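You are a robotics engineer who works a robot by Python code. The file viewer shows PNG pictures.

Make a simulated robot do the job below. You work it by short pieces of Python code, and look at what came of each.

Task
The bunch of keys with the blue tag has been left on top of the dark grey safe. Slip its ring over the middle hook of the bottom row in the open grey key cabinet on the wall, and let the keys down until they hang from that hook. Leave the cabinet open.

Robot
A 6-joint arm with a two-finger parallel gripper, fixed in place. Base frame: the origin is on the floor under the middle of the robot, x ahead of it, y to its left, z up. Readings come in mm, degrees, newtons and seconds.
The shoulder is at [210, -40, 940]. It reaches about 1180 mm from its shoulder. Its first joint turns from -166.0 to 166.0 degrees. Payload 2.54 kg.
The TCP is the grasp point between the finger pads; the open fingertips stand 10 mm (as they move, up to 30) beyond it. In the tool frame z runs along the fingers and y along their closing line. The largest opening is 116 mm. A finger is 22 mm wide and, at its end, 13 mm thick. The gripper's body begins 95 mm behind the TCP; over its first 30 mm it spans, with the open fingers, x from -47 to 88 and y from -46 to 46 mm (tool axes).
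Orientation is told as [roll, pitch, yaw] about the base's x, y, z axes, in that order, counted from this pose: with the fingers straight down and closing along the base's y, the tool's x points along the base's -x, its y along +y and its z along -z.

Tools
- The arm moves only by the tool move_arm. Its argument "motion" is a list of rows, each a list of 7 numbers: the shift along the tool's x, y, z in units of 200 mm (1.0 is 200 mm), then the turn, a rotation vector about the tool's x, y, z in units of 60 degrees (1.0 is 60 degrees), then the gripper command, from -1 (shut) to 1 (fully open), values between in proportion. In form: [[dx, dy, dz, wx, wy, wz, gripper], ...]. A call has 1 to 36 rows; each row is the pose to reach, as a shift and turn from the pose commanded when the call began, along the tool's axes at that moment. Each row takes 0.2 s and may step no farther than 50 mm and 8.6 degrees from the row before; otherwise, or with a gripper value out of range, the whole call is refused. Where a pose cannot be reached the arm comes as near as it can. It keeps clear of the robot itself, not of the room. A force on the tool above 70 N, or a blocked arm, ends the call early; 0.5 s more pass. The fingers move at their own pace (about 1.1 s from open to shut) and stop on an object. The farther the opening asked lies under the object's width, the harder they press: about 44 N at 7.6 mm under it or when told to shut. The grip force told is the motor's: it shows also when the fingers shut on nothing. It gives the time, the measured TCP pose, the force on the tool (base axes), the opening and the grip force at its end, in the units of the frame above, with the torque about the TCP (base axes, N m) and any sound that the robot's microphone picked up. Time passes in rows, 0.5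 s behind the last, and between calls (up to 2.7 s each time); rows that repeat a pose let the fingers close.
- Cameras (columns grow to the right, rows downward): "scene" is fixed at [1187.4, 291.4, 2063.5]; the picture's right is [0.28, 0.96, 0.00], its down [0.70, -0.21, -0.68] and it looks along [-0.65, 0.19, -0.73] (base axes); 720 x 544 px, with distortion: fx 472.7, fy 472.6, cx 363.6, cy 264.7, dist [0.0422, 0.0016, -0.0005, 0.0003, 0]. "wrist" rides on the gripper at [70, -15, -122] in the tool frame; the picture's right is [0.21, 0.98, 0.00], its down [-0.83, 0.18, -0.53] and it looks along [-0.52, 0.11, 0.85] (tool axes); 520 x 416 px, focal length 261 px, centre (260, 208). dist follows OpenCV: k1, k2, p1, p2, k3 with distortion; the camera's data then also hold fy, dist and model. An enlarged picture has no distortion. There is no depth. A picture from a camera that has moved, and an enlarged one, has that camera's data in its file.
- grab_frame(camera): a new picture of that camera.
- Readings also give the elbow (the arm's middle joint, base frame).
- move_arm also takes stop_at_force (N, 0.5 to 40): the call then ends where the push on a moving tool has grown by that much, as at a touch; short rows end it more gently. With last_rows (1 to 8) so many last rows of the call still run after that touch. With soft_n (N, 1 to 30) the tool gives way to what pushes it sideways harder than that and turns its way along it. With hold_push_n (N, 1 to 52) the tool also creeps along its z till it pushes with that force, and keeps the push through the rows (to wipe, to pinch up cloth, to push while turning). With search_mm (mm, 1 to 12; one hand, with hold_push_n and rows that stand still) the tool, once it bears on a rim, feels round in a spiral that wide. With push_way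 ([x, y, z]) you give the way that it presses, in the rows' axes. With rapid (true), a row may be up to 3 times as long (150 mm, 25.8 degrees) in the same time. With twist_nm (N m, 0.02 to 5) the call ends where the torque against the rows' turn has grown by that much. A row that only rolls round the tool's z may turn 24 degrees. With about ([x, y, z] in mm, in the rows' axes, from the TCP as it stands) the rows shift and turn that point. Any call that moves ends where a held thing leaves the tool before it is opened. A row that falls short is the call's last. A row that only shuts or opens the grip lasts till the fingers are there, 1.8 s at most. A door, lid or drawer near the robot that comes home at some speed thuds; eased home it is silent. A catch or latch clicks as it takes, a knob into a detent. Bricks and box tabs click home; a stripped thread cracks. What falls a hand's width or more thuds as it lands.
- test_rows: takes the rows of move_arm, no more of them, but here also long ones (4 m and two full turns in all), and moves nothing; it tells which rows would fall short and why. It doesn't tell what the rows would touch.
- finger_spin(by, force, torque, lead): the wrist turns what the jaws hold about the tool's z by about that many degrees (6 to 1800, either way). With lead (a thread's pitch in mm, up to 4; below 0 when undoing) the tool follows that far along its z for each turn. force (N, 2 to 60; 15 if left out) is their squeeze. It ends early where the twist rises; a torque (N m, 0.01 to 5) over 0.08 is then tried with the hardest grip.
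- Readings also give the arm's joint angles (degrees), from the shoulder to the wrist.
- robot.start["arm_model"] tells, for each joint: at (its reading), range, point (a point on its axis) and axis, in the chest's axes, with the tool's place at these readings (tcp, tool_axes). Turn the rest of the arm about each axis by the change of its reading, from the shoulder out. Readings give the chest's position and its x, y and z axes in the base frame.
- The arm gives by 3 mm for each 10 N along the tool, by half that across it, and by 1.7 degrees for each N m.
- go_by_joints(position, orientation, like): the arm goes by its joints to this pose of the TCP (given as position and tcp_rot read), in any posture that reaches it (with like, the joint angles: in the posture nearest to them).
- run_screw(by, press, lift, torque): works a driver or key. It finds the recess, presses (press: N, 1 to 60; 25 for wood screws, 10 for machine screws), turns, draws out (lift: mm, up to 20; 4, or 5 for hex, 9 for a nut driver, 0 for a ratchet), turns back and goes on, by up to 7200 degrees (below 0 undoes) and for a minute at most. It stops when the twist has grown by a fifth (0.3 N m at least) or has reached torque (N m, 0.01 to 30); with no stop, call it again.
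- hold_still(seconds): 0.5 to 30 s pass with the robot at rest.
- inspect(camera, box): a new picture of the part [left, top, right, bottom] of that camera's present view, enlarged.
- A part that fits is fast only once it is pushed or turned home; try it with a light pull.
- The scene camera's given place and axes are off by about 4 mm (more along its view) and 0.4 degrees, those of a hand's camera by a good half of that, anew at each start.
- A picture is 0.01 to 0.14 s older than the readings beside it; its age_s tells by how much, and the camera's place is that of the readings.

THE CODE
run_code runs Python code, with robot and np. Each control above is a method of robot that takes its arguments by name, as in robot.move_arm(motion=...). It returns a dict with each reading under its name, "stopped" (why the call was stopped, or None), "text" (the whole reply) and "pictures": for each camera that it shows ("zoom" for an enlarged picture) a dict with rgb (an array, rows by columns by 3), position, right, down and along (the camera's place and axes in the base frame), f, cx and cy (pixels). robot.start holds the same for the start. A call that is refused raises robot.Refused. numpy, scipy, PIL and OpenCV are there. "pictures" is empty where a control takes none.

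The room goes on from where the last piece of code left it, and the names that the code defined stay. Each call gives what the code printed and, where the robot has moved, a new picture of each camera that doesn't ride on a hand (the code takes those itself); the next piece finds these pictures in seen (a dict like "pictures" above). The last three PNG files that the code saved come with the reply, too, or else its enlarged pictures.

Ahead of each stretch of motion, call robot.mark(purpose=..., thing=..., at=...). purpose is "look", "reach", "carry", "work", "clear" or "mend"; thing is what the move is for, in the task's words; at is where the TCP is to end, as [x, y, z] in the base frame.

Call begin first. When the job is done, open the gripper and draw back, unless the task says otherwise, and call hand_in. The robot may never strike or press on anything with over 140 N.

Request:
begin()

```text
The code runs in /workdir/runs/start0.
t: 0.0
position: [827.5, 130.0, 1173.8]
tcp_rot: [0.0, 0.0, 0.1]
force: [-0.2, 0.2, 0.3]
wrist_torque: [0.01, -0.01, 0.01]
gripper_width: 116.2
grip_force: 0.0
joint angles: [-15.5, 19.5, 0.0, 81.2, 0.0, 90.0, 15.5]
elbow: [353.0, 2.3, 1359.4]
chest position: [211.3, 0.7, 939.9]
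chest axes: [[1.0, 0.0, -0.0009], [0.0, 1.0, -0.0002], [0.0009, 0.0002, 1.0]]
at 0 s; pictures: scene
```

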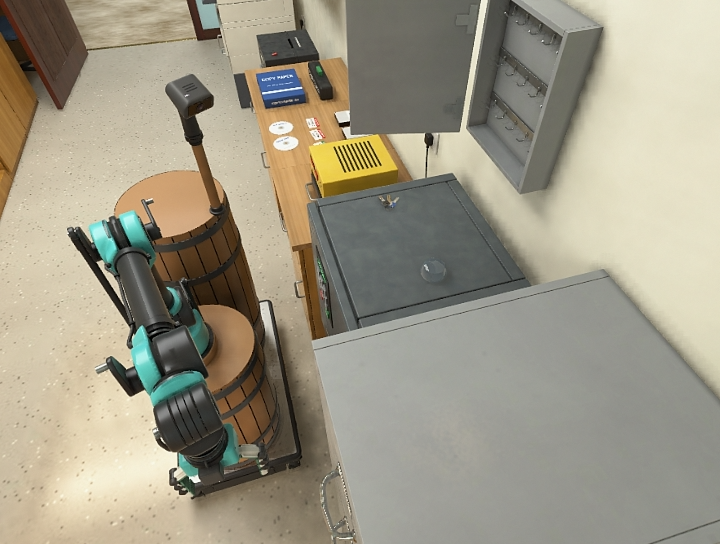

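```python
from PIL import Image
import json
print({k:v for k,v in robot.start.items() if k not in('pictures','text')})
for k,p in robot.start['pictures'].items(): print(k,{a:b for a,b in p.items() if a!='rgb'})
z1=robot.inspect(camera='scene',box=[360,178,420,224])
z2=robot.inspect(camera='scene',box=[440,0,640,200])
w=robot.grab_frame(camera='wrist')
for n,r in (('z1',z1),('z2',z2),('w',w)):
    for k,p in r['pictures'].items():
        print(n,k,{a:b for a,b in p.items() if a!='rgb'},p['rgb'].shape)
        Image.fromarray(p['rgb']).save(n+'.png')
```

```text
{'stopped': None, 't': 0.0, 'position': [827.5, 130.0, 1173.8], 'tcp_rot': [0.0, 0.0, 0.1], 'force': [-0.2, 0.2, 0.3], 'wrist_torque': [0.01, -0.01, 0.01], 'gripper_width': 116.2, 'grip_force': 0.0, 'joint angles': [-15.5, 19.5, 0.0, 81.2, 0.0, 90.0, 15.5], 'elbow': [353.0, 2.3, 1359.4], 'chest position': [211.3, 0.7, 939.9], 'chest axes': [[1.0, 0.0, -0.0009], [0.0, 1.0, -0.0002], [0.0009, 0.0002, 1.0]], 'arm_model': {'at': [-15.49, 19.51, 0.0, 81.21, -0.01, 89.99, 15.49], 'range': [[-164.0, 164.0], [-52.0, 84.0], [0.0, 0.0], [28.0, 167.0], [-164.0, 164.0], [-115.0, 115.0], [-172.0, 172.0]], 'point': [[-0.7, -40.2, -159.1], [-0.8, -40.2, 0.9], [42.0, -28.3, 126.8], [142.1, -0.6, 420.6], [518.0, 103.6, 481.3], [614.4, 130.3, 481.4], [614.5, 130.3, 416.4]], 'axis': [[0.0009, 0.0002, -1.0], [0.0, 0.0, 0.0], [0.0, 0.0, 0.0], [0.0, 0.0, 0.0], [0.9637, 0.267, 0.0009], [-0.267, 0.9637, -0.0001], [0.0011, 0.0002, -1.0]], 'slides': [False, False, False, False, False, False, False], 'tcp': [614.7, 130.3, 236.4], 'tool_axes': [[-1.0, 0.0, -0.0011], [0.0, 1.0, 0.0002], [0.0011, 0.0002, -1.0]]}}
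scene {'position': array([1187.4,  291.4, 2063.5]), 'right': array([0.2827, 0.9592, 0.    ]), 'down': array([ 0.7049, -0.2077, -0.6782]), 'along': array([-0.6506,  0.1917, -0.7348]), 'f': 472.7, 'cx': 363.6, 'cy': 264.7, 'fy': 472.6, 'dist': array([ 0.0422,  0.0016, -0.0005,  0.0003,  0.    ]), 'model': 'radial', 'age_s': 0.036}
wrist {'position': array([ 757.5,  116.6, 1296.3]), 'right': array([-2.149e-01,  9.766e-01, -6.000e-04]), 'down': array([0.8262, 0.1821, 0.5332]), 'along': array([ 0.5208,  0.1141, -0.846 ]), 'f': 260.7, 'cx': 260.0, 'cy': 208.0, 'age_s': 0.054}
z1 zoom {'position': array([1187.4,  291.4, 2063.5]), 'right': array([0.2827, 0.9592, 0.    ]), 'down': array([ 0.7049, -0.2077, -0.6782]), 'along': array([-0.6506,  0.1917, -0.7348]), 'f': 5623.8, 'cx': 46.1, 'cy': 1029.9, 'age_s': 0.036} (546, 720, 3)
z2 zoom {'position': array([1187.4,  291.4, 2063.5]), 'right': array([0.2827, 0.9592, 0.    ]), 'down': array([ 0.7049, -0.2077, -0.6782]), 'along': array([-0.6506,  0.1917, -0.7348]), 'f': 1309.7, 'cx': -121.4, 'cy': 722.7, 'age_s': 0.036} (546, 720, 3)
w wrist {'position': array([ 757.5,  116.6, 1296.3]), 'right': array([-2.149e-01,  9.766e-01, -6.000e-04]), 'down': array([0.8262, 0.1821, 0.5332]), 'along': array([ 0.5208,  0.1141, -0.846 ]), 'f': 260.7, 'cx': 260.0, 'cy': 208.0, 'age_s': 0.054} (416, 520, 3)
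at 0 s; pictures: z1.png, z2.png, w.png
```

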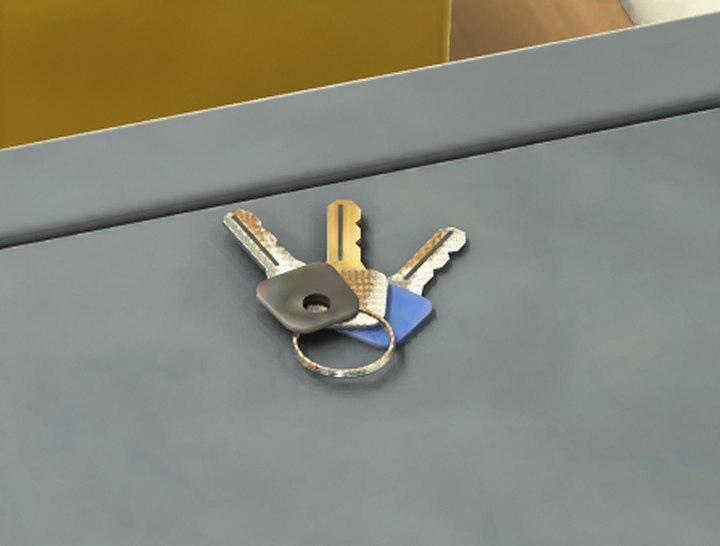

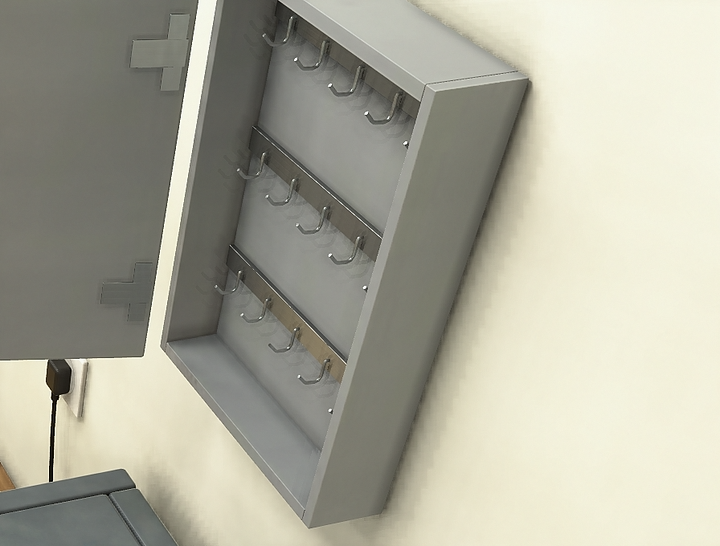

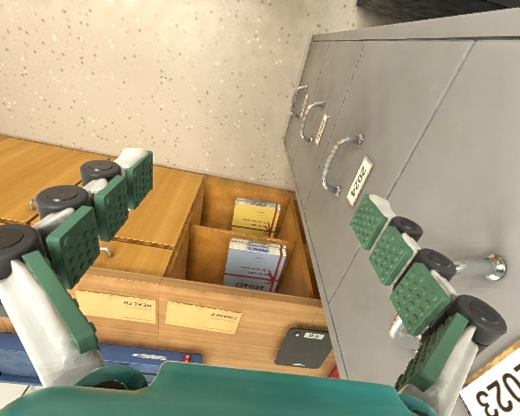

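```python
def zoom(cam,box,name):
    r=robot.inspect(camera=cam,box=box); p=r['pictures']['zoom']
    Image.fromarray(p['rgb']).save(name+'.png'); return p
Z1=z1['pictures']['zoom']; Z2=z2['pictures']['zoom']
Z3=zoom('scene',[470,85,550,160],'z3')
Z4=zoom('scene',[290,150,560,355],'z4')
Z5=zoom('scene',[50,160,330,510],'z5')
for p in (Z3,Z4,Z5): print(p['f'],p['cx'],p['cy'],p['rgb'].shape)
```

```text
3468.9 -704.6 1307.5 (546, 720, 3)
1263.4 197.7 305.4 (546, 720, 3)
743.9 573.1 164.3 (546, 720, 3)
at 0 s; pictures: z3.png, z4.png, z5.png
```

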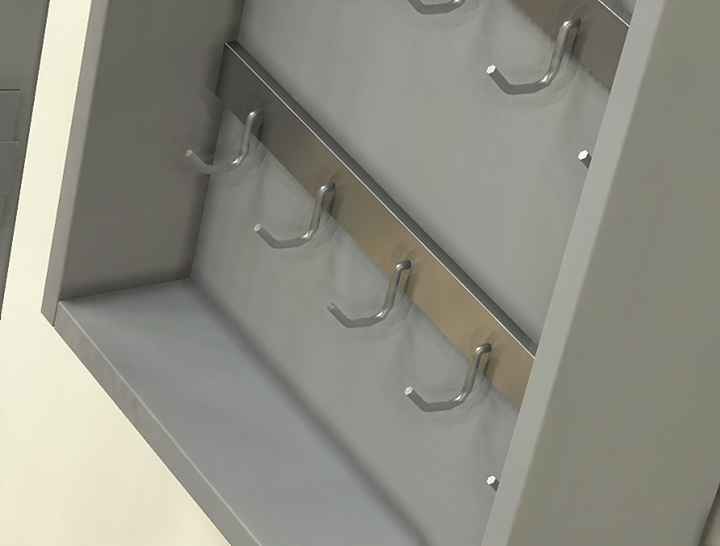

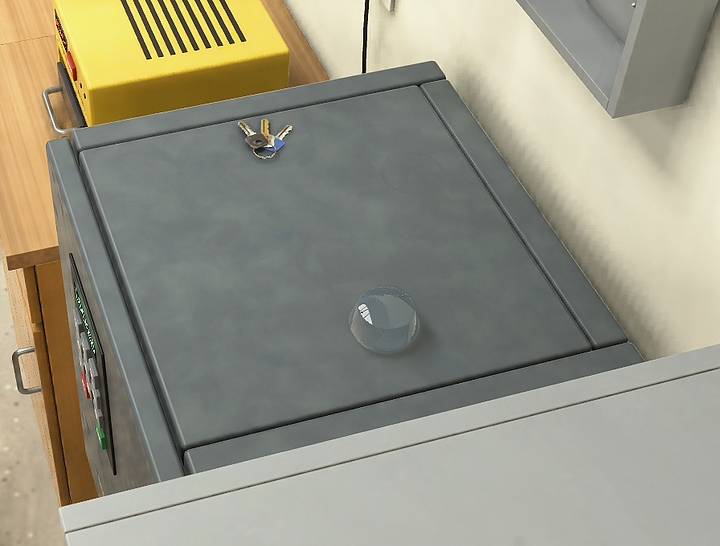

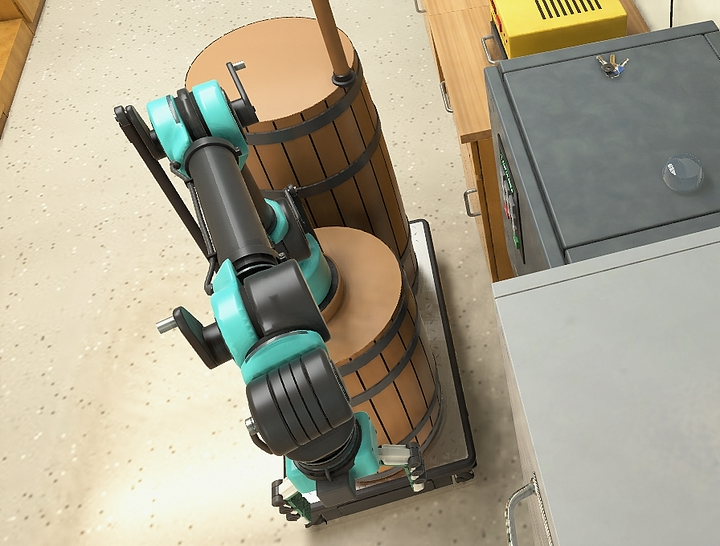

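```python
import cv2
from scipy.spatial.transform import Rotation as Rot
np.set_printoptions(precision=1,suppress=True)
def ray(p,u,v):
    if 'dist' in p:
        K=np.array([[p['f'],0,p['cx']],[0,p.get('fy',p['f']),p['cy']],[0,0,1]])
        x,y=cv2.undistortPoints(np.array([[[u,v]]],float),K,np.array(p['dist']))[0,0]
    else: x=(u-p['cx'])/p['f']; y=(v-p['cy'])/p['f']
    d=np.array(p['right'])*x+np.array(p['down'])*y+np.array(p['along'])
    return np.array(p['position'],float),d/np.linalg.norm(d)
def hit(p,u,v,ax,val):
    o,d=ray(p,u,v); return o+d*(val-o[ax])/d[ax]
def proj(p,X):
    d=np.array(X,float)-p['position']; z=d@p['along']
    return np.array([p['cx']+p['f']*(d@p['right'])/z,p['cy']+p['f']*(d@p['down'])/z])
def tri(obs):
    A=np.zeros((3,3));b=np.zeros(3)
    for p,u,v in obs:
        o,d=ray(p,u,v);M=np.eye(3)-np.outer(d,d);A+=M;b+=M@o
    X=np.linalg.solve(A,b)
    return X,[round(float(np.linalg.norm(np.cross(X-ray(p,u,v)[0],ray(p,u,v)[1]))),2) for p,u,v in obs]
S=robot.start['pictures']['scene']; W0=w['pictures']['wrist']
print('file cab floor corners',hit(W0,313,36,2,0),hit(W0,284,142,2,0),hit(W0,296,192,2,0))
for z in (1250,1300,1350): print(z,hit(S,313,341,2,z),hit(S,604,269,2,z),hit(S,357,543,2,z),hit(S,719,400,2,z))
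for z in (950,1000,1050,1100,1150,1200): print(z,hit(Z4,47,142,2,z),hit(Z4,436,62,2,z),hit(Z4,632,343,2,z),'keys',hit(Z1,345,340,2,z),'ball',hit(Z4,385,322,2,z))
```

```text
file cab floor corners [683.9 324.9   0. ] [1143.1  325.2    0. ] [1407.1  467.3    0. ]
1250 [ 640.8  345.  1250. ] [ 636.3 1029.4 1250. ] [1010.9  333.  1250. ] [ 970.1 1027.3 1250. ]
1300 [ 674.4  341.7 1300. ] [ 670.2  984.  1300. ] [1021.7  330.4 1300. ] [ 983.5  982.1 1300. ]
1350 [ 708.   338.4 1350. ] [ 704.   938.7 1350. ] [1032.6  327.9 1350. ] [ 996.8  936.9 1350. ]
950 [-147.1  470.6  950. ] [-163.7 1051.9  950. ] [ 402.1 1051.3  950. ] keys [-46.5 749.6 950. ] ball [289.9 787.2 950. ]
1000 [ -87.1  462.6 1000. ] [-103.1 1017.8 1000. ] [ 437.4 1017.2 1000. ] keys [   8.9  729.1 1000. ] ball [ 330.2  765.  1000. ]
1050 [ -27.2  454.5 1050. ] [ -42.4  983.6 1050. ] [ 472.6  983.1 1050. ] keys [  64.3  708.5 1050. ] ball [ 370.5  742.7 1050. ]
1100 [  32.7  446.5 1100. ] [  18.3  949.5 1100. ] [ 507.9  949.  1100. ] keys [ 119.7  687.9 1100. ] ball [ 410.8  720.4 1100. ]
1150 [  92.6  438.4 1150. ] [  78.9  915.3 1150. ] [ 543.2  914.8 1150. ] keys [ 175.1  667.3 1150. ] ball [ 451.1  698.2 1150. ]
1200 [ 152.6  430.4 1200. ] [ 139.6  881.2 1200. ] [ 578.4  880.7 1200. ] keys [ 230.5  646.8 1200. ] ball [ 491.4  675.9 1200. ]
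at 0 s; pictures: none, as the robot has not moved
```

```python
for wy in (950,970):
    print('wall',wy)
    print(' right side back top',hit(Z2,530,79,1,wy),' back bottom',hit(Z2,383,514,1,wy))
    xr=hit(Z2,530,79,1,wy)[0]
    print(' right side front top',hit(Z2,434,90,0,xr),'front bottom',hit(Z2,309,528,0,xr))
    fy=hit(Z2,309,528,0,xr)[1]
    print(' left front bottom',hit(Z2,161,347,1,fy))
    zb=hit(Z2,161,347,1,fy)[2]
    print(' door bottom',hit(S,460,131,2,zb),hit(S,351,134,2,zb))
    for (u,v) in ((255,114),(328,187),(405,264),(484,347)): print(' hook root',hit(Z3,u,v,1,wy-12))
    xh=hit(Z3,405,264,1,wy-12)[0]
    for (u,v) in ((405,264),(398,268),(387,305),(378,317),(364,323),(347,322),(331,307)): print('   mid',hit(Z3,u,v,0,xh))
zk=1095
for n,(u,v) in dict(ringL=(293,341),ringR=(397,341),ringB=(345,377),ringT=(347,308),hole=(316,303),tipM=(344,200),tipL=(231,213),tipR=(458,232),blkL=(256,292),blueR=(433,308),blueB=(381,347),blkB=(300,333)).items(): print(n,hit(Z1,u,v,2,zk))
```

```text
wall 950
 right side back top [ 455.7  950.  1720.5]  back bottom [ 462.5  950.  1368.9]
 right side front top [ 455.7  878.3 1721.5] front bottom [ 455.7  885.4 1363.3]
 left front bottom [ 160.7  885.4 1363. ]
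 door bottom [ 168.2  863.9 1363. ] [  97.7  577.1 1363. ]
 hook root [ 190.4  938.  1450. ]
 hook root [ 244.   938.  1450.9]
 hook root [ 297.4  938.  1451.7]
 hook root [ 349.4  938.  1451.4]
   mid [ 297.4  938.  1451.7]
   mid [ 297.4  935.7 1450.6]
   mid [ 297.4  935.2 1436.9]
   mid [ 297.4  932.9 1432.8]
   mid [ 297.4  928.  1431.3]
   mid [ 297.4  921.3 1432.9]
   mid [ 297.4  913.6 1439.8]
wall 970
 right side back top [ 433.5  970.  1710.1]  back bottom [ 440.5  970.  1347.8]
 right side front top [ 433.5  896.1 1711.1] front bottom [ 433.5  903.4 1342. ]
 left front bottom [ 129.5  903.4 1341.7]
 door bottom [ 137.2  881.3 1341.7] [  64.6  585.7 1341.7]
 hook root [ 159.5  958.  1431. ]
 hook root [ 214.9  958.  1431.9]
 hook root [ 269.8  958.  1432.8]
 hook root [ 323.5  958.  1432.5]
   mid [ 269.8  958.  1432.8]
   mid [ 269.8  955.6 1431.7]
   mid [ 269.8  955.1 1417.5]
   mid [ 269.8  952.7 1413.3]
   mid [ 269.8  947.7 1411.8]
   mid [ 269.8  940.8 1413.4]
   mid [ 269.8  932.9 1420.6]
ringL [ 110.7  676.7 1095. ]
ringR [ 118.5  703.  1095. ]
ringB [ 128.3  685.2 1095. ]
ringT [ 102.   694.6 1095. ]
hole [  97.7  687.4 1095. ]
tipM [  58.8  708.2 1095. ]
tipL [  55.4  677.1 1095. ]
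tipR [  80.4  733.4 1095. ]
blkL [  88.8  673.4 1095. ]
blueR [ 108.4  716.6 1095. ]
blueB [ 119.6  698.2 1095. ]
blkB [ 108.1  679.5 1095. ]
at 0 s; pictures: none, as the robot has not moved
```

```python
from scipy.spatial.transform import Slerp
from scipy.interpolate import CubicSpline
R0=np.diag([-1.,1,-1])
def rpy2R(r): return Rot.from_euler('xyz',r,degrees=True).as_matrix()@R0
def R2rpy(R): return Rot.from_matrix(R@R0.T).as_euler('xyz',degrees=True)
cmd={'p':np.array(robot.start['position']),'R':rpy2R(robot.start['tcp_rot']),'w':116.}
def gcmd(wd): return float(np.clip(2*wd/116-1,-1,1))
def rows_of(poses):
    out=[]
    for p,R,wd in poses:
        d=cmd['R'].T@(p-cmd['p'])/200; rv=Rot.from_matrix(cmd['R'].T@R).as_rotvec(degrees=True)/60
        out.append([float(x) for x in (*d,*rv)]+[gcmd(wd)])
    return out
def path(pts,R1,w1,n,rspan=(0,1),wspan=(0,1)):
    P=np.array([cmd['p']]+[np.array(x,float) for x in pts])
    s=np.r_[0,np.cumsum(np.linalg.norm(np.diff(P,axis=0),axis=1))]; s/=s[-1]
    cs=CubicSpline(s,P,bc_type='natural')
    sl=Slerp([0,1],Rot.from_matrix([cmd['R'],R1]))
    out=[]
    for i in range(1,n+1):
        t=i/n; u=0.35*t+0.65*(3*t*t-2*t**3)
        fr=np.clip((u-rspan[0])/(rspan[1]-rspan[0]),0,1); fw=np.clip((u-wspan[0])/(wspan[1]-wspan[0]),0,1)
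        out.append((cs(u),sl(fr).as_matrix(),cmd['w']+(w1-cmd['w'])*fw))
    return out
def steps(poses):
    pp=[(cmd['p'],cmd['R'],0)]+poses
    return max(np.linalg.norm(a[0]-b[0]) for a,b in zip(pp,pp[1:])),max(np.degrees(Rot.from_matrix(a[1].T@b[1]).magnitude()) for a,b in zip(pp,pp[1:]))
last={}
def go(poses,**kw):
    global last
    r=robot.move_arm(motion=rows_of(poses),**kw); last=r
    if r['stopped'] is None and not kw.get('hold_push_n') and not kw.get('soft_n'):
        cmd['p'],cmd['R']=np.array(poses[-1][0]),poses[-1][1]
    else:
        cmd['p'],cmd['R']=np.array(r['position']),rpy2R(r['tcp_rot'])
    cmd['w']=poses[-1][2]
    print(r['text']); return r
def toolcam(p,r):
    R=rpy2R(r['tcp_rot']); q=dict(p); q['position']=R.T@(p['position']-np.array(r['position']))
    for k in('right','down','along'): q[k]=R.T@p[k]
    return q
T0=toolcam(W0,robot.start); print(T0['position'])
Rg=rpy2R([0,28,-18.3])
pl=path([(610,165,1195),(400,340,1225),(255,570,1210)],Rg,64,23,wspan=(0,0.6))
print(steps(pl))
for p,R,wd in pl[::2]: print(p,R2rpy(R),wd)
print(robot.test_rows(motion=rows_of(pl))['text'])
a=zoom('wrist',[90,130,190,210],'a'); b=zoom('wrist',[330,180,430,260],'b')
```

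```text
[  70.   -13.3 -122.5]
(np.float64(45.28791934618542), np.float64(1.9234310387471072))
[ 812.7  130.8 1175. ] [ 0.1  0.5 -0.2] 114.37094874113038
[ 768.   133.7 1178.7] [ 0.3  2.1 -1.3] 109.4182625133558
[ 707.2  140.2 1184.1] [ 0.6  4.3 -2.7] 102.57653214980411
[ 636.5  155.7 1191.6] [ 0.9  7.  -4.4] 94.29023862359935
[ 563.   188.2 1201.9] [ 1.1 10.  -6.3] 85.00386290786554
[ 492.7  239.6 1213.4] [ 1.2 13.2 -8.3] 75.16188597572668
[ 429.7  303.7 1222.4] [  1.1  16.4 -10.4] 65.20878880030683
[ 376.1  372.1 1225.6] [  1.   19.5 -12.4] 64.0
[ 332.5  437.4 1223.2] [  0.8  22.4 -14.3] 64.0
[ 297.7  495.1 1218.3] [  0.5  24.9 -16. ] 64.0
[ 271.6  540.5 1213.4] [  0.2  26.8 -17.4] 64.0
[ 255.  570. 1210.] [ -0.   28.  -18.3] 64.0
every row is in reach
at 0 s; pictures: scene, a.png, b.png
```

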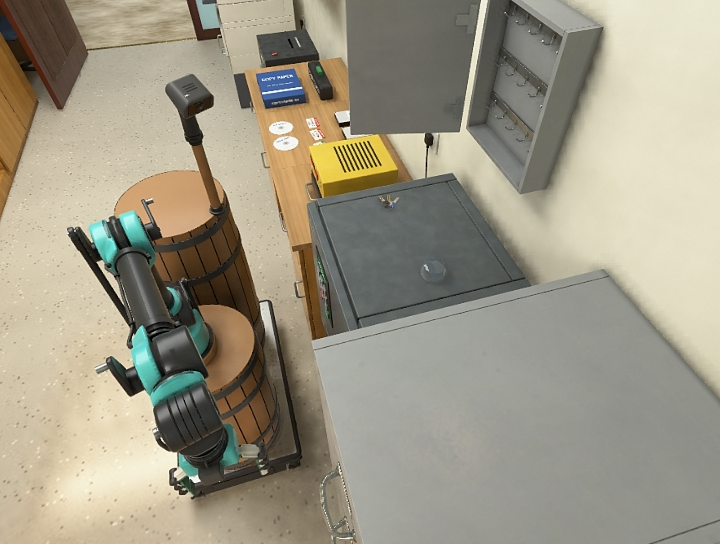

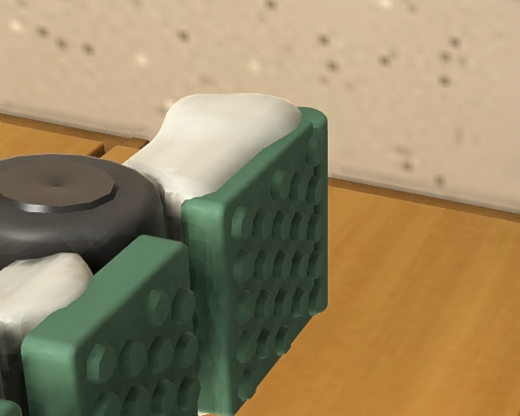

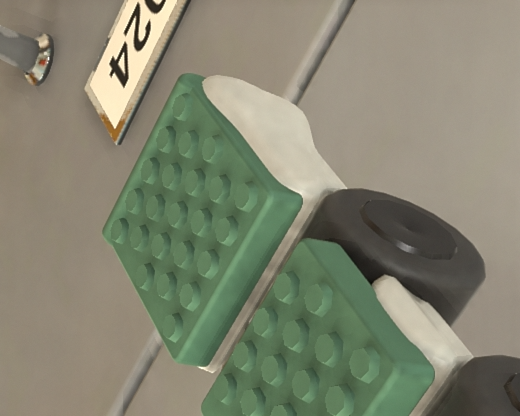

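```python
ta=toolcam(a,robot.start); tb=toolcam(b,robot.start)
print('left pad',[hit(ta,u,v,1,-58) for u,v in((327,110),(327,311),(226,198),(230,412))])
print('right pad',[hit(tb,u,v,1,58) for u,v in((183,73),(102,235),(283,197),(180,362))])
robot.mark(purpose='reach',thing='bunch of keys with the blue tag',at=[255,570,1210])
r1=go(pl)
W1=robot.grab_frame(camera='wrist')['pictures']['wrist']; Image.fromarray(W1['rgb']).save('w1.png')
print(proj(W1,[110,690,1095]))
```

```text
left pad [array([ 11.6, -58. ,   8.8]), array([-11.9, -58. ,   8.7]), array([ 12.7, -58. , -15.8]), array([ -8.5, -58. , -17. ])]
right pad [array([14.1, 58. ,  2.8]), array([-7.6, 58. ,  2.9]), array([ 15.3,  58. , -22.1]), array([ -5.7,  58. , -20.9])]
t: 5.8
position: [252.3, 571.9, 1210.8]
tcp_rot: [-0.3, 27.8, -18.3]
force: [-0.7, 0.1, 0.5]
wrist_torque: [0.02, 0.02, 0.01]
gripper_width: 64.8
grip_force: 0.1
joint angles: [-75.3, 13.6, 0.0, 81.8, 27.7, 88.5, 93.2]
elbow: [235.5, 60.2, 1371.7]
joints allow a turn about the tool's z of: [80.0, -260.0]
chest position: [210.6, 2.3, 939.8]
chest axes: [[1.0, 0.0, -0.0005], [0.0, 1.0, -0.0011], [0.0005, 0.0011, 1.0]]
[348.6  30.4]
at 6 s; pictures: scene, w1.png
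```

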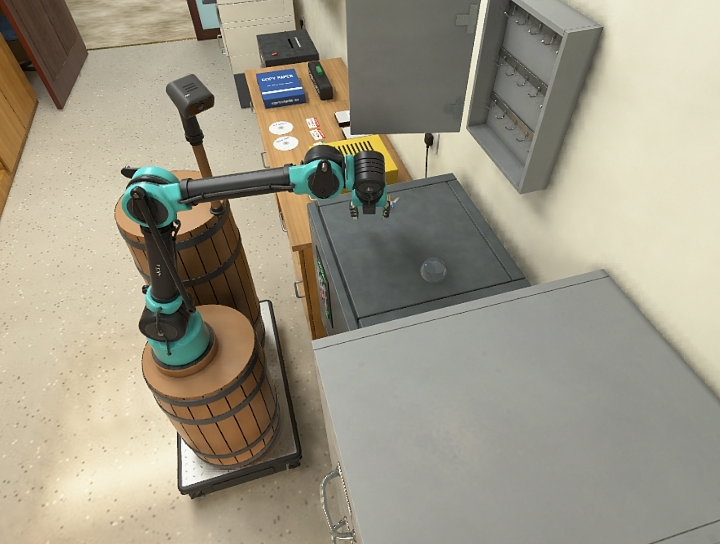

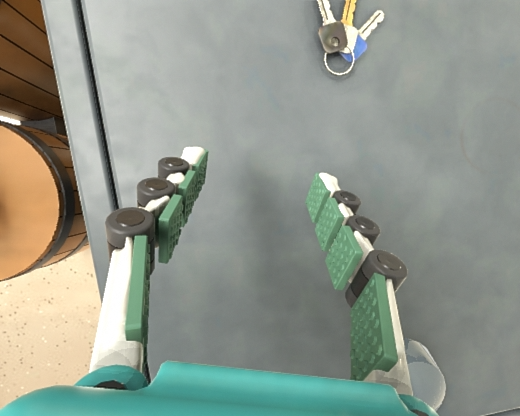

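```python
K1=zoom('wrist',[295,0,400,84],'k1')
a1=zoom('wrist',[150,135,250,215],'a'); b1=zoom('wrist',[280,160,380,240],'b')
```

```text
at 6 s; pictures: k1.png, a.png, b.png
```

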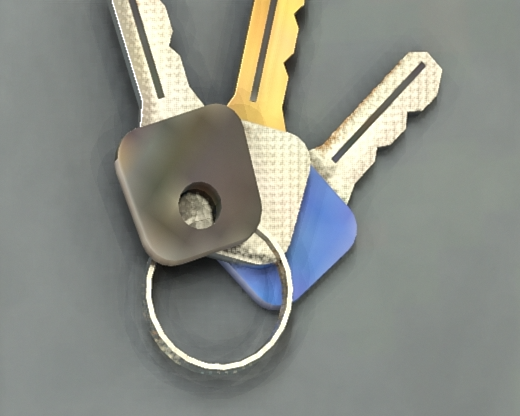

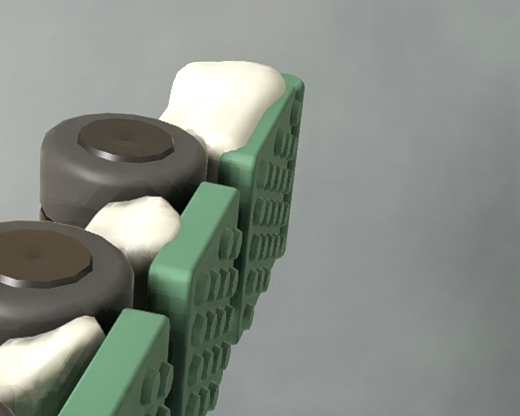

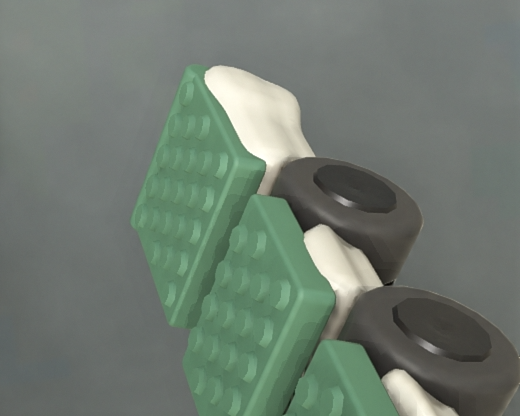

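```python
print('hole',tri([(Z1,316,303),(K1,200,204)]))
print('ring c',tri([(Z1,345,341),(K1,219,296)]))
print('tipR',tri([(Z1,459,232),(K1,432,57)]))
print('blueR',tri([(Z1,433,308),(K1,357,232)]))
ta=toolcam(a1,r1); tb=toolcam(b1,r1); print(ta['position'])
for hw in (32.4,34):
  print('left pad',[hit(ta,u,v,1,-hw) for u,v in((304,79),(285,254))])
  print('right pad',[hit(tb,u,v,1,hw) for u,v in((189,65),(131,221),(245,160),(172,326))])
print(tri([(Z4,79,151),(W1,0,0)]) if 0 else '')
```

```text
hole (array([ 130. ,  670.5, 1121. ]), [5.74, 5.74])
ring c (array([ 145.1,  673.3, 1119.7]), [5.94, 5.94])
tipR (array([  99.7,  722.8, 1107.8]), [4.84, 4.84])
blueR (array([ 132.5,  703. , 1113. ]), [5.3, 5.3])
[  69.7  -13.2 -121.6]
left pad [array([  7.7, -32.4,  35.5]), array([-17.3, -32.4,  37.2])]
right pad [array([14.9, 32.4, 17.1]), array([-6.2, 32.4, 17.5]), array([16.7, 32.4, -8.4]), array([-4.1, 32.4, -7. ])]
left pad [array([  2.5, -34. ,  48.6]), array([-24.5, -34. ,  50.4])]
right pad [array([12.9, 34. , 21.9]), array([-8.8, 34. , 22.4]), array([14.9, 34. , -4.5]), array([-6.7, 34. , -2.9])]
at 6 s; pictures: none, as the robot has not moved
```

```python
def fixw(p,r,off=(0,-2.0,0)):
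    q=dict(p); q['position']=np.array(p['position'])+rpy2R(r['tcp_rot'])@np.array(off); return q
def rectify(p,o,e1,e2,half=50,s=7):
    n=int(2*half*s); g=(np.arange(n)-n/2)/s
    A,B=np.meshgrid(g,g); X=np.array(o)+A[...,None]*e1+B[...,None]*e2-p['position']
    z=X@p['along']; u=p['cx']+p['f']*(X@p['right'])/z; v=p['cy']+p['f']*(X@p['down'])/z
    im=cv2.remap(p['rgb'],u.astype('f4'),v.astype('f4'),cv2.INTER_CUBIC).copy()
    for k in range(-half,half+1,10):
        c=int(n/2+k*s)
        if 0<=c<n:
            col=(255,0,0) if k==0 else (255,255,0)
            im[c,::4]=col; im[::4,c]=col
    return im
K1f=fixw(K1,r1)
for z in (1105,1112,1120): print(z,hit(K1f,219,296,2,z),hit(K1f,117,158,2,z),hit(K1f,357,232,2,z))
az=np.radians(-18.3); eu=np.array([np.cos(az),np.sin(az),0]); ev=np.array([-np.sin(az),np.cos(az),0])
c1=hit(K1f,219,296,2,1116); c2=hit(Z1,345,341,2,1116)
Image.fromarray(np.hstack([rectify(K1f,c1-20*eu,ev,eu),rectify(Z1,c2-20*eu,ev,eu)])).save('rect.png')
```

```text
1105 [ 139.8  671.6 1105. ] [ 113.8  654.5 1105. ] [ 130.4  699.7 1105. ]
1112 [ 142.7  668.4 1112. ] [ 117.5  651.8 1112. ] [ 133.7  695.7 1112. ]
1120 [ 146.1  664.7 1120. ] [ 121.7  648.7 1120. ] [ 137.3  691.1 1120. ]
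at 6 s; pictures: rect.png
```

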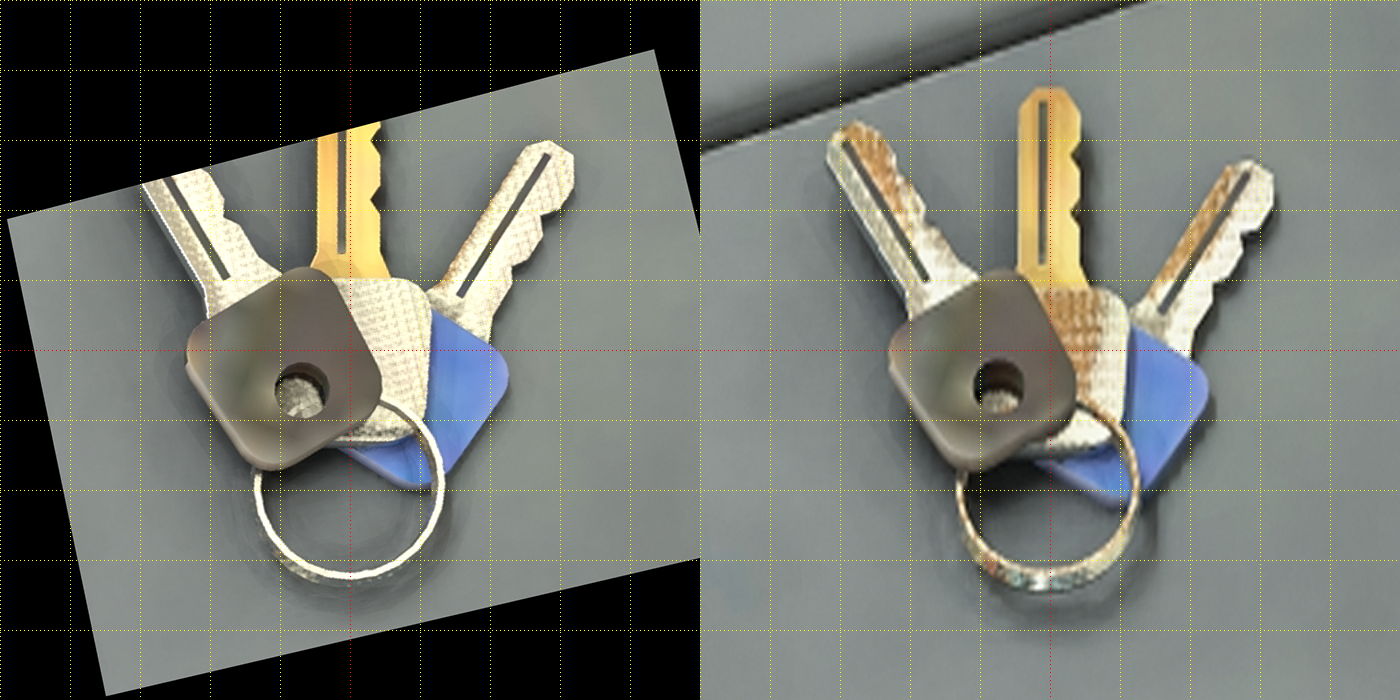

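```python
ph=c1+14*eu; ph[2]=1176
pl=path([ph],Rg,64,7); print(steps(pl),ph)
robot.mark(purpose='reach',thing='bunch of keys with the blue tag',at=[float(x) for x in ph])
r2=go(pl)
W2=robot.grab_frame(camera='wrist')['pictures']['wrist']; Image.fromarray(W2['rgb']).save('w2.png')
u,v=proj(W2,c1-20*eu); print(u,v)
K2=zoom('wrist',[int(u-65),int(v-52),int(u+65),int(v+52)],'k2')
S2=zoom('scene',[330,100,470,230],'s2')
```

```text
(np.float64(26.045666099119924), np.float64(4.73830160247057e-15)) [ 157.7  662.2 1176. ]
t: 7.7
position: [156.8, 663.5, 1177.5]
tcp_rot: [-0.3, 27.7, -18.3]
force: [0.3, 1.3, 0.2]
wrist_torque: [-0.02, -0.02, -0.03]
gripper_width: 64.8
grip_force: 0.1
joint angles: [-85.3, 23.6, 0.0, 83.1, 27.1, 83.9, 102.0]
elbow: [226.2, 136.4, 1346.5]
joints allow a turn about the tool's z of: [70.0, -270.0]
chest position: [210.5, 2.6, 939.8]
chest axes: [[1.0, 0.0, -0.0005], [0.0, 1.0, -0.0016], [0.0005, 0.0016, 1.0]]
257.03809749937665 153.23921102970678
at 8 s; pictures: scene, w2.png, k2.png, s2.png
```

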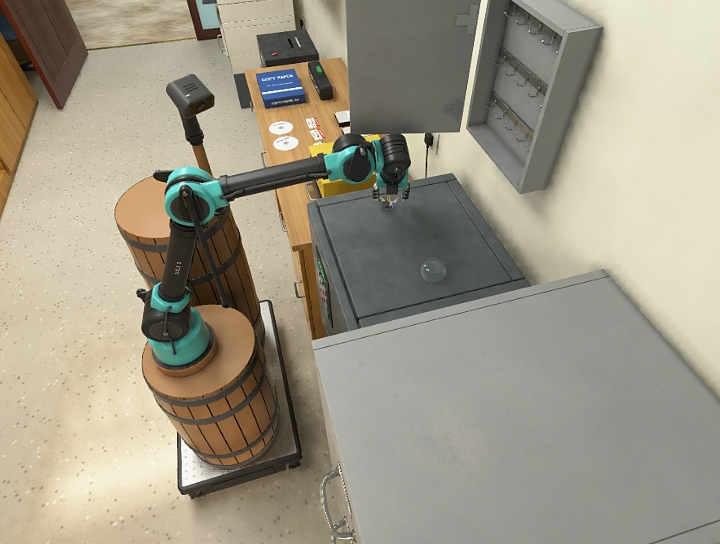

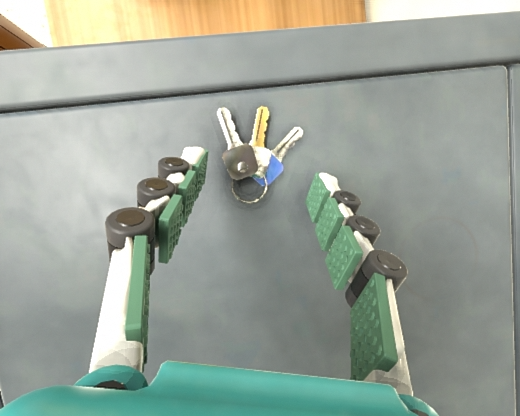

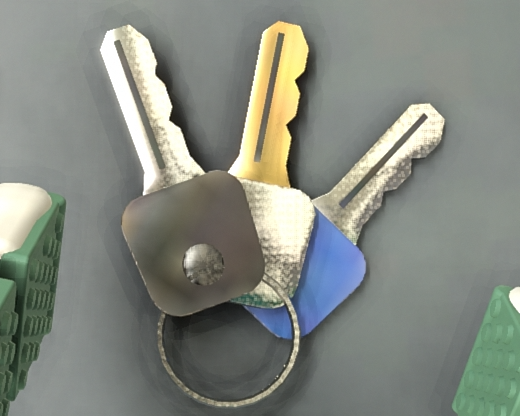

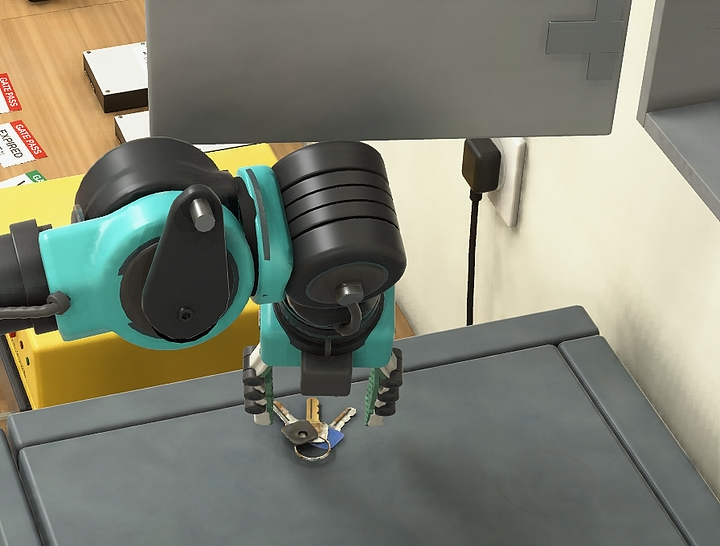

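```python
K2f=fixw(K2,r2)
F={'blk hole':((200,203),(204,264)),'ring c':((219,296),(229,337)),'Rgroove tip':((424,62),(426,115)),'Rgroove root':((334,161),(339,207)),'Mgroove root':((253,101),(258,161)),'Lgroove root':((162,98),(162,168)),'blueR':((357,232),(366,266)),'blueB':((277,309),(284,338)),'blkTop':((228,103),(226,170))}
np.set_printoptions(precision=2,suppress=True)
for k,(p,q) in F.items(): print(k,tri([(K1f,*p),(K2f,*q)]))
c2w=hit(K2f,229,337,2,1114)
Image.fromarray(np.hstack([rectify(K2f,c2w-20*eu,ev,eu),rectify(K1f,c2w-20*eu,ev,eu)])).save('rect.png')
print(c2w)
for z in (1400,1450): print(hit(S2,170,140,2,z),hit(S2,320,143,2,z))
```

```text
blk hole (array([ 134.8 ,  658.49, 1129.52]), [0.15, 0.15])
ring c (array([ 148.41,  661.61, 1126.23]), [0.39, 0.39])
Rgroove tip (array([ 112.42,  702.82, 1124.78]), [0.23, 0.23])
Rgroove root (array([ 127.34,  684.87, 1124.96]), [0.44, 0.44])
Mgroove root (array([ 117.56,  670.73, 1126.49]), [0.23, 0.23])
Lgroove root (array([ 117.49,  653.51, 1129.41]), [0.41, 0.41])
blueR (array([ 138.53,  688.95, 1123.22]), [0.43, 0.43])
blueB (array([ 150.27,  672.25, 1124.31]), [0.96, 0.96])
blkTop (array([ 119.11,  664.71, 1129.53]), [0.45, 0.45])
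[ 148.25  661.98 1114.  ]
[ 156.21  572.17 1400.  ] [ 185.06  658.34 1400.  ]
[ 233.92  551.02 1450.  ] [ 260.6   630.69 1450.  ]
at 8 s; pictures: rect.png
```

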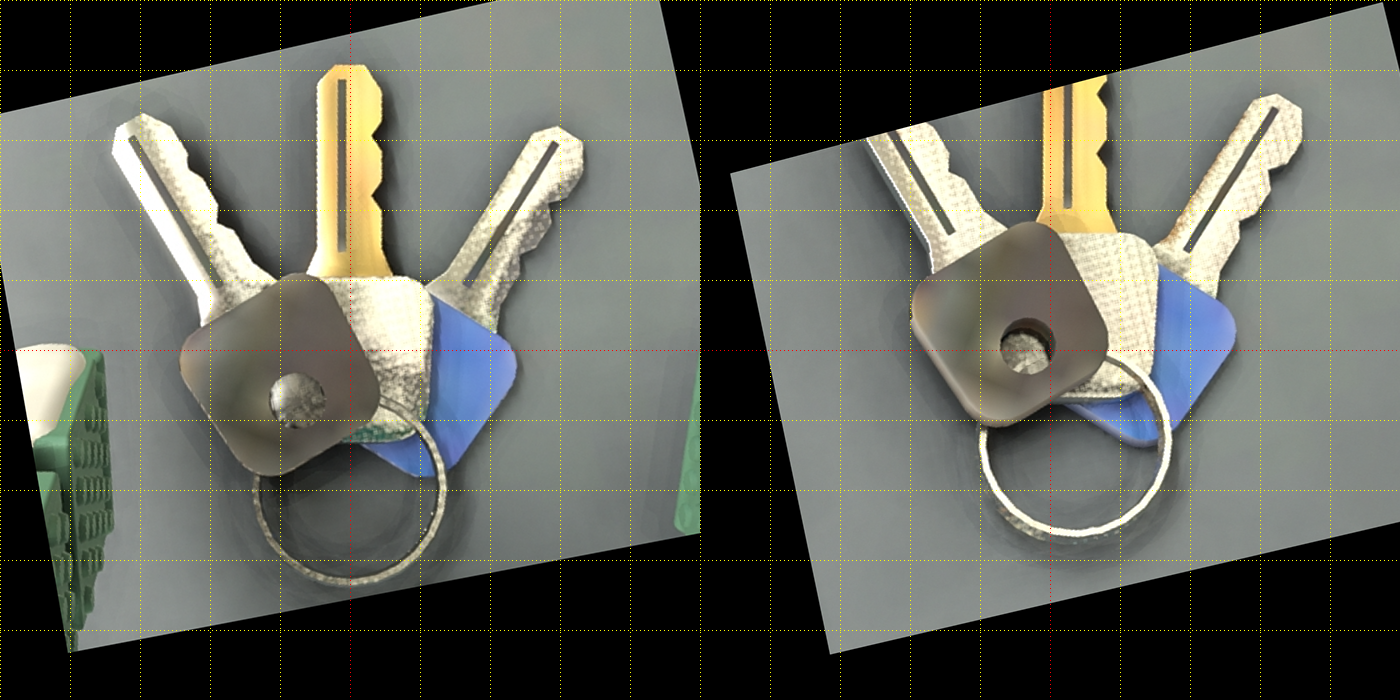

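```python
def sync(r):
    cmd['p'],cmd['R']=np.array(r['position']),rpy2R(r['tcp_rot'])
sync(r2)
rc=np.array([148.4,661.6,1125.5])
Rg=rpy2R([-0.5,28,-18.3])
pg=rc-12.2*eu+0.2*ev; pg[2]=1151
poses=path([pg+2*eu+[0,0,11],pg+[0,0,4]],Rg,55,6,wspan=(0,0.7))+[(pg+[0,0,dz],Rg,55) for dz in (2.5,1,-0.5,-2,-3.5)]
for p,R,wd in poses: print(p,wd)
robot.mark(purpose='reach',thing='bunch of keys with the blue tag',at=[float(x) for x in pg])
r3=go(poses,stop_at_force=3)
K3=zoom('wrist',[175,90,345,226],'k3')
S3=zoom('scene',[355,175,425,228],'s3')
```

```text
[ 153.68  663.68 1175.73] 62.63095238095238
[ 148.64  663.99 1172.64] 60.333333333333336
[ 143.34  664.39 1168.44] 57.57142857142857
[ 139.44  664.87 1163.37] 55.0
[ 137.59  665.33 1158.28] 55.0
[ 136.88  665.62 1155.  ] 55.0
[ 136.88  665.62 1153.5 ] 55
[ 136.88  665.62 1152.  ] 55
[ 136.88  665.62 1150.5 ] 55
[ 136.88  665.62 1149.  ] 55
[ 136.88  665.62 1147.5 ] 55
t: 10.6
position: [135.9, 666.4, 1150.7]
tcp_rot: [-0.2, 28.2, -18.2]
force: [-0.2, -1.2, 1.0]
wrist_torque: [0.05, -0.03, -0.01]
gripper_width: 54.9
grip_force: 0.0
joint angles: [-86.9, 23.1, 0.0, 87.3, 27.4, 82.9, 103.3]
elbow: [219.3, 135.8, 1350.2]
joints allow a turn about the tool's z of: [60.0, -270.0]
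chest position: [210.5, 2.5, 939.8]
chest axes: [[1.0, 0.0, -0.0004], [0.0, 1.0, -0.0014], [0.0004, 0.0014, 1.0]]
stopped in row 11: the force on the tool changed by as much as was asked; the commanded pose now lies on the row's line, as far along as the tool got
at 11 s; pictures: scene, k3.png, s3.png
```

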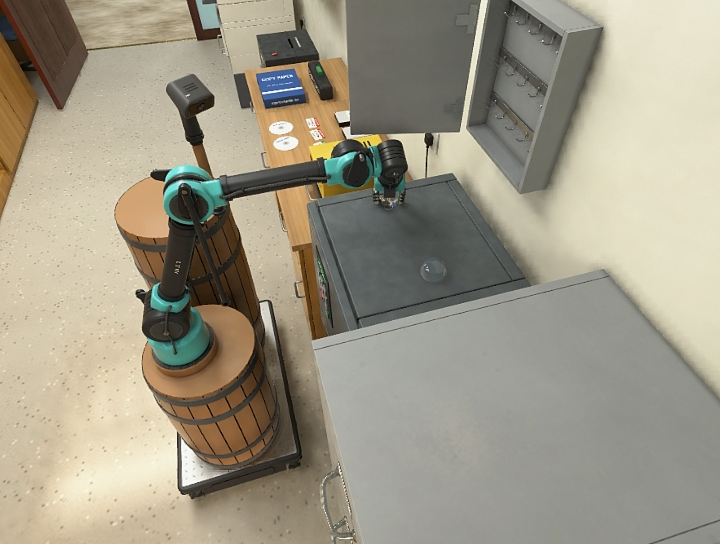

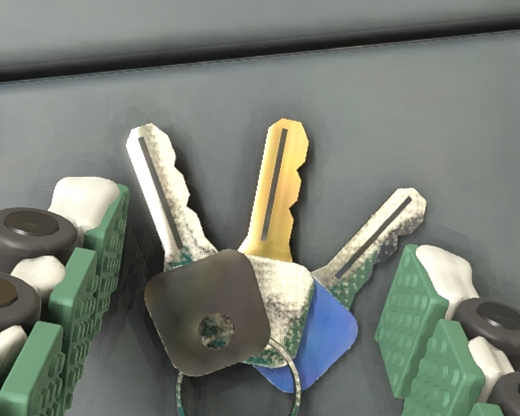

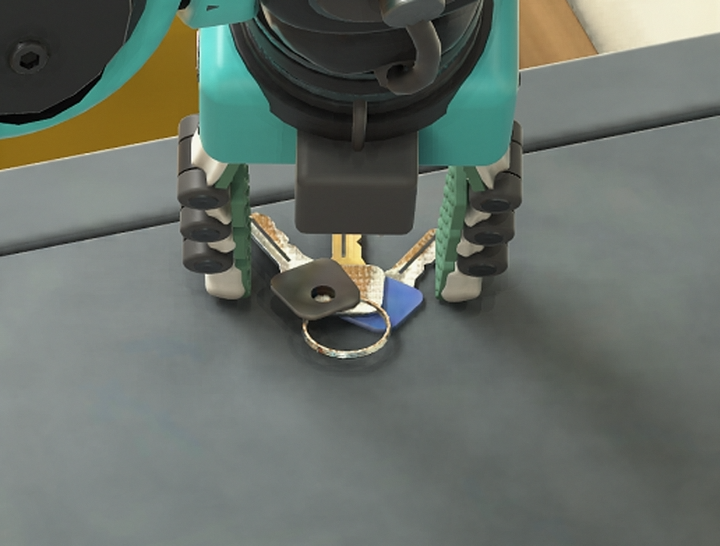

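```python
K3f=fixw(K3,r3)
def uv(X): d=np.array(X)-rc; return np.array([d@eu,d@ev,X[2]])
print('right pad corner',uv(hit(K3f,375,337,2,1122)),'blue corner',uv(hit(K3f,358,329,2,1124)),'blk corner',uv(hit(K3f,145,289,2,1129)))
print(tri([(K3f,216,330),(K1f,200,203),(K2f,204,264)]))
Image.fromarray(rectify(K3f,np.r_[(rc-20*eu)[:2],1124],ev,eu)).save('rect.png')
```

```text
right pad corner [ -16.15   27.36 1122.  ] blue corner [ -17.14   22.86 1124.  ] blk corner [ -16.82  -22.78 1129.  ]
(array([ 135.04,  658.35, 1130.02]), [0.23, 0.1, 0.31])
at 11 s; pictures: rect.png
```

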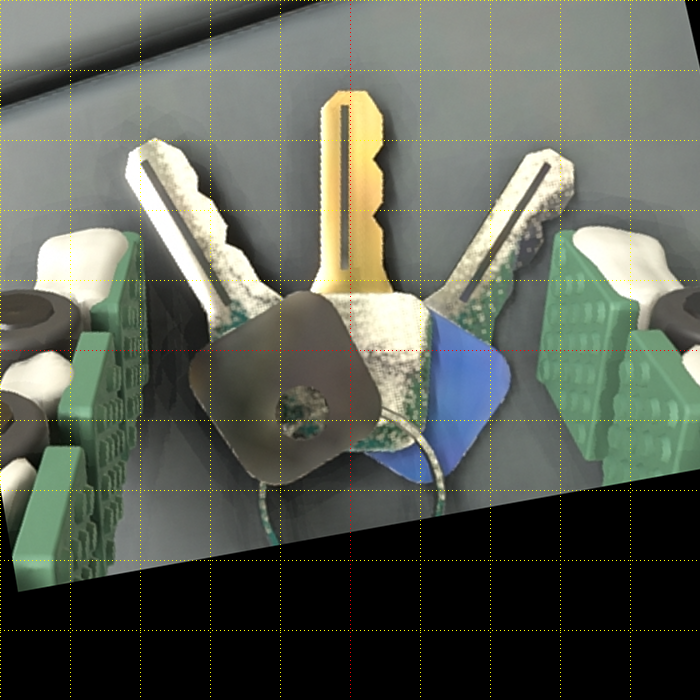

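```python
sync(r3)
robot.mark(purpose='reach',thing='bunch of keys with the blue tag',at=[float(x) for x in cmd['p']])
r4=go([(cmd['p'],cmd['R'],wd) for wd in (50,46,43,40,40)])
K4=zoom('wrist',[175,100,345,236],'k4')
S4=zoom('scene',[355,175,425,228],'s4')
```

```text
t: 13.3
position: [137.2, 664.6, 1153.2]
tcp_rot: [-0.1, 28.4, -18.3]
force: [-0.8, -1.1, 7.7]
mean force: [0.04, -0.82, 4.8]
wrist_torque: [0.19, 0.0, 0.03]
gripper_width: 40.0
grip_force: 3.6
joint angles: [-86.8, 23.0, 0.0, 87.1, 27.6, 82.9, 103.3]
elbow: [218.0, 135.7, 1352.1]
joints allow a turn about the tool's z of: [60.0, -270.0]
chest position: [210.4, 2.2, 939.8]
chest axes: [[1.0, 0.0, -0.0004], [0.0, 1.0, -0.001], [0.0004, 0.001, 1.0]]
at 13 s; pictures: scene, k4.png, s4.png
```

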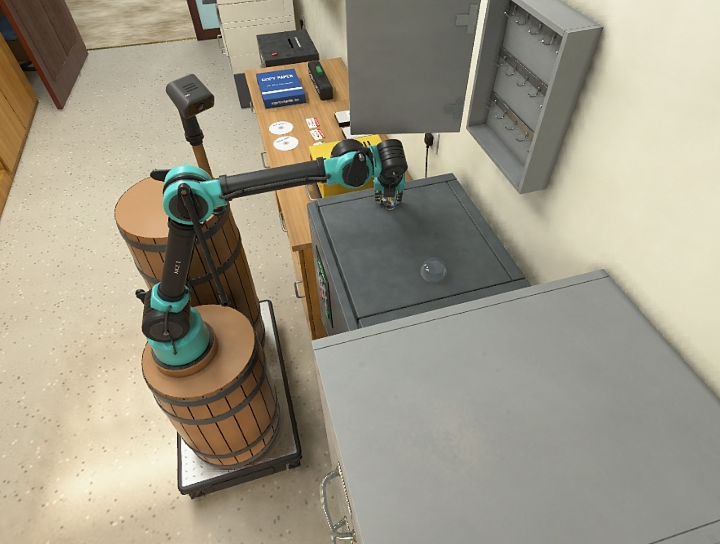

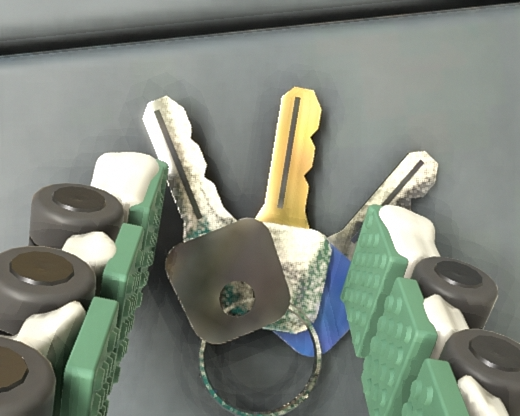

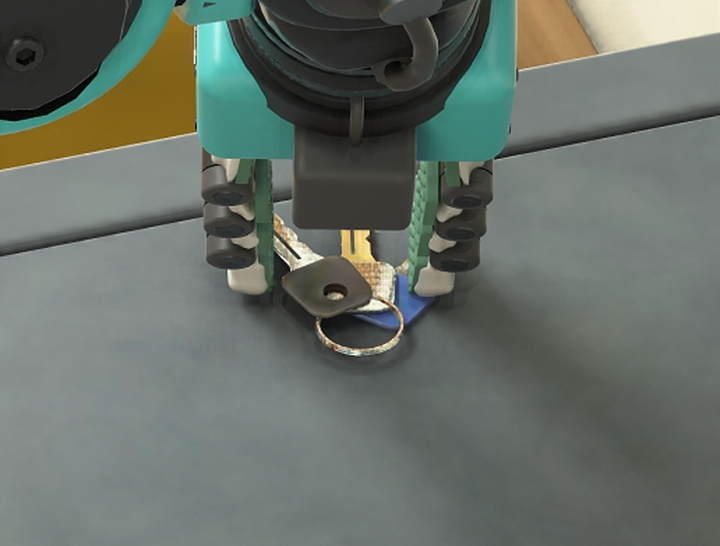

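```python
K4f=fixw(K4,r4)
K4a=zoom('wrist',[205,140,275,215],'k4a'); K4b=zoom('wrist',[255,150,325,225],'k4b')
Image.fromarray(np.hstack([K4a['rgb'],K4b['rgb']])).resize((1560,624),Image.LANCZOS).save('k4ab.png')
Image.fromarray(np.hstack([rectify(K3f,np.r_[(rc-20*eu)[:2],1127],ev,eu),rectify(K4f,np.r_[(rc-20*eu)[:2],1127],ev,eu)])).save('rect.png')
Image.fromarray(np.vstack([S3['rgb'][180:380,170:530],S4['rgb'][180:380,170:530]])).resize((1080,1200),Image.LANCZOS).save('s34.png')
```

```text
at 13 s; pictures: k4ab.png, rect.png, s34.png
```

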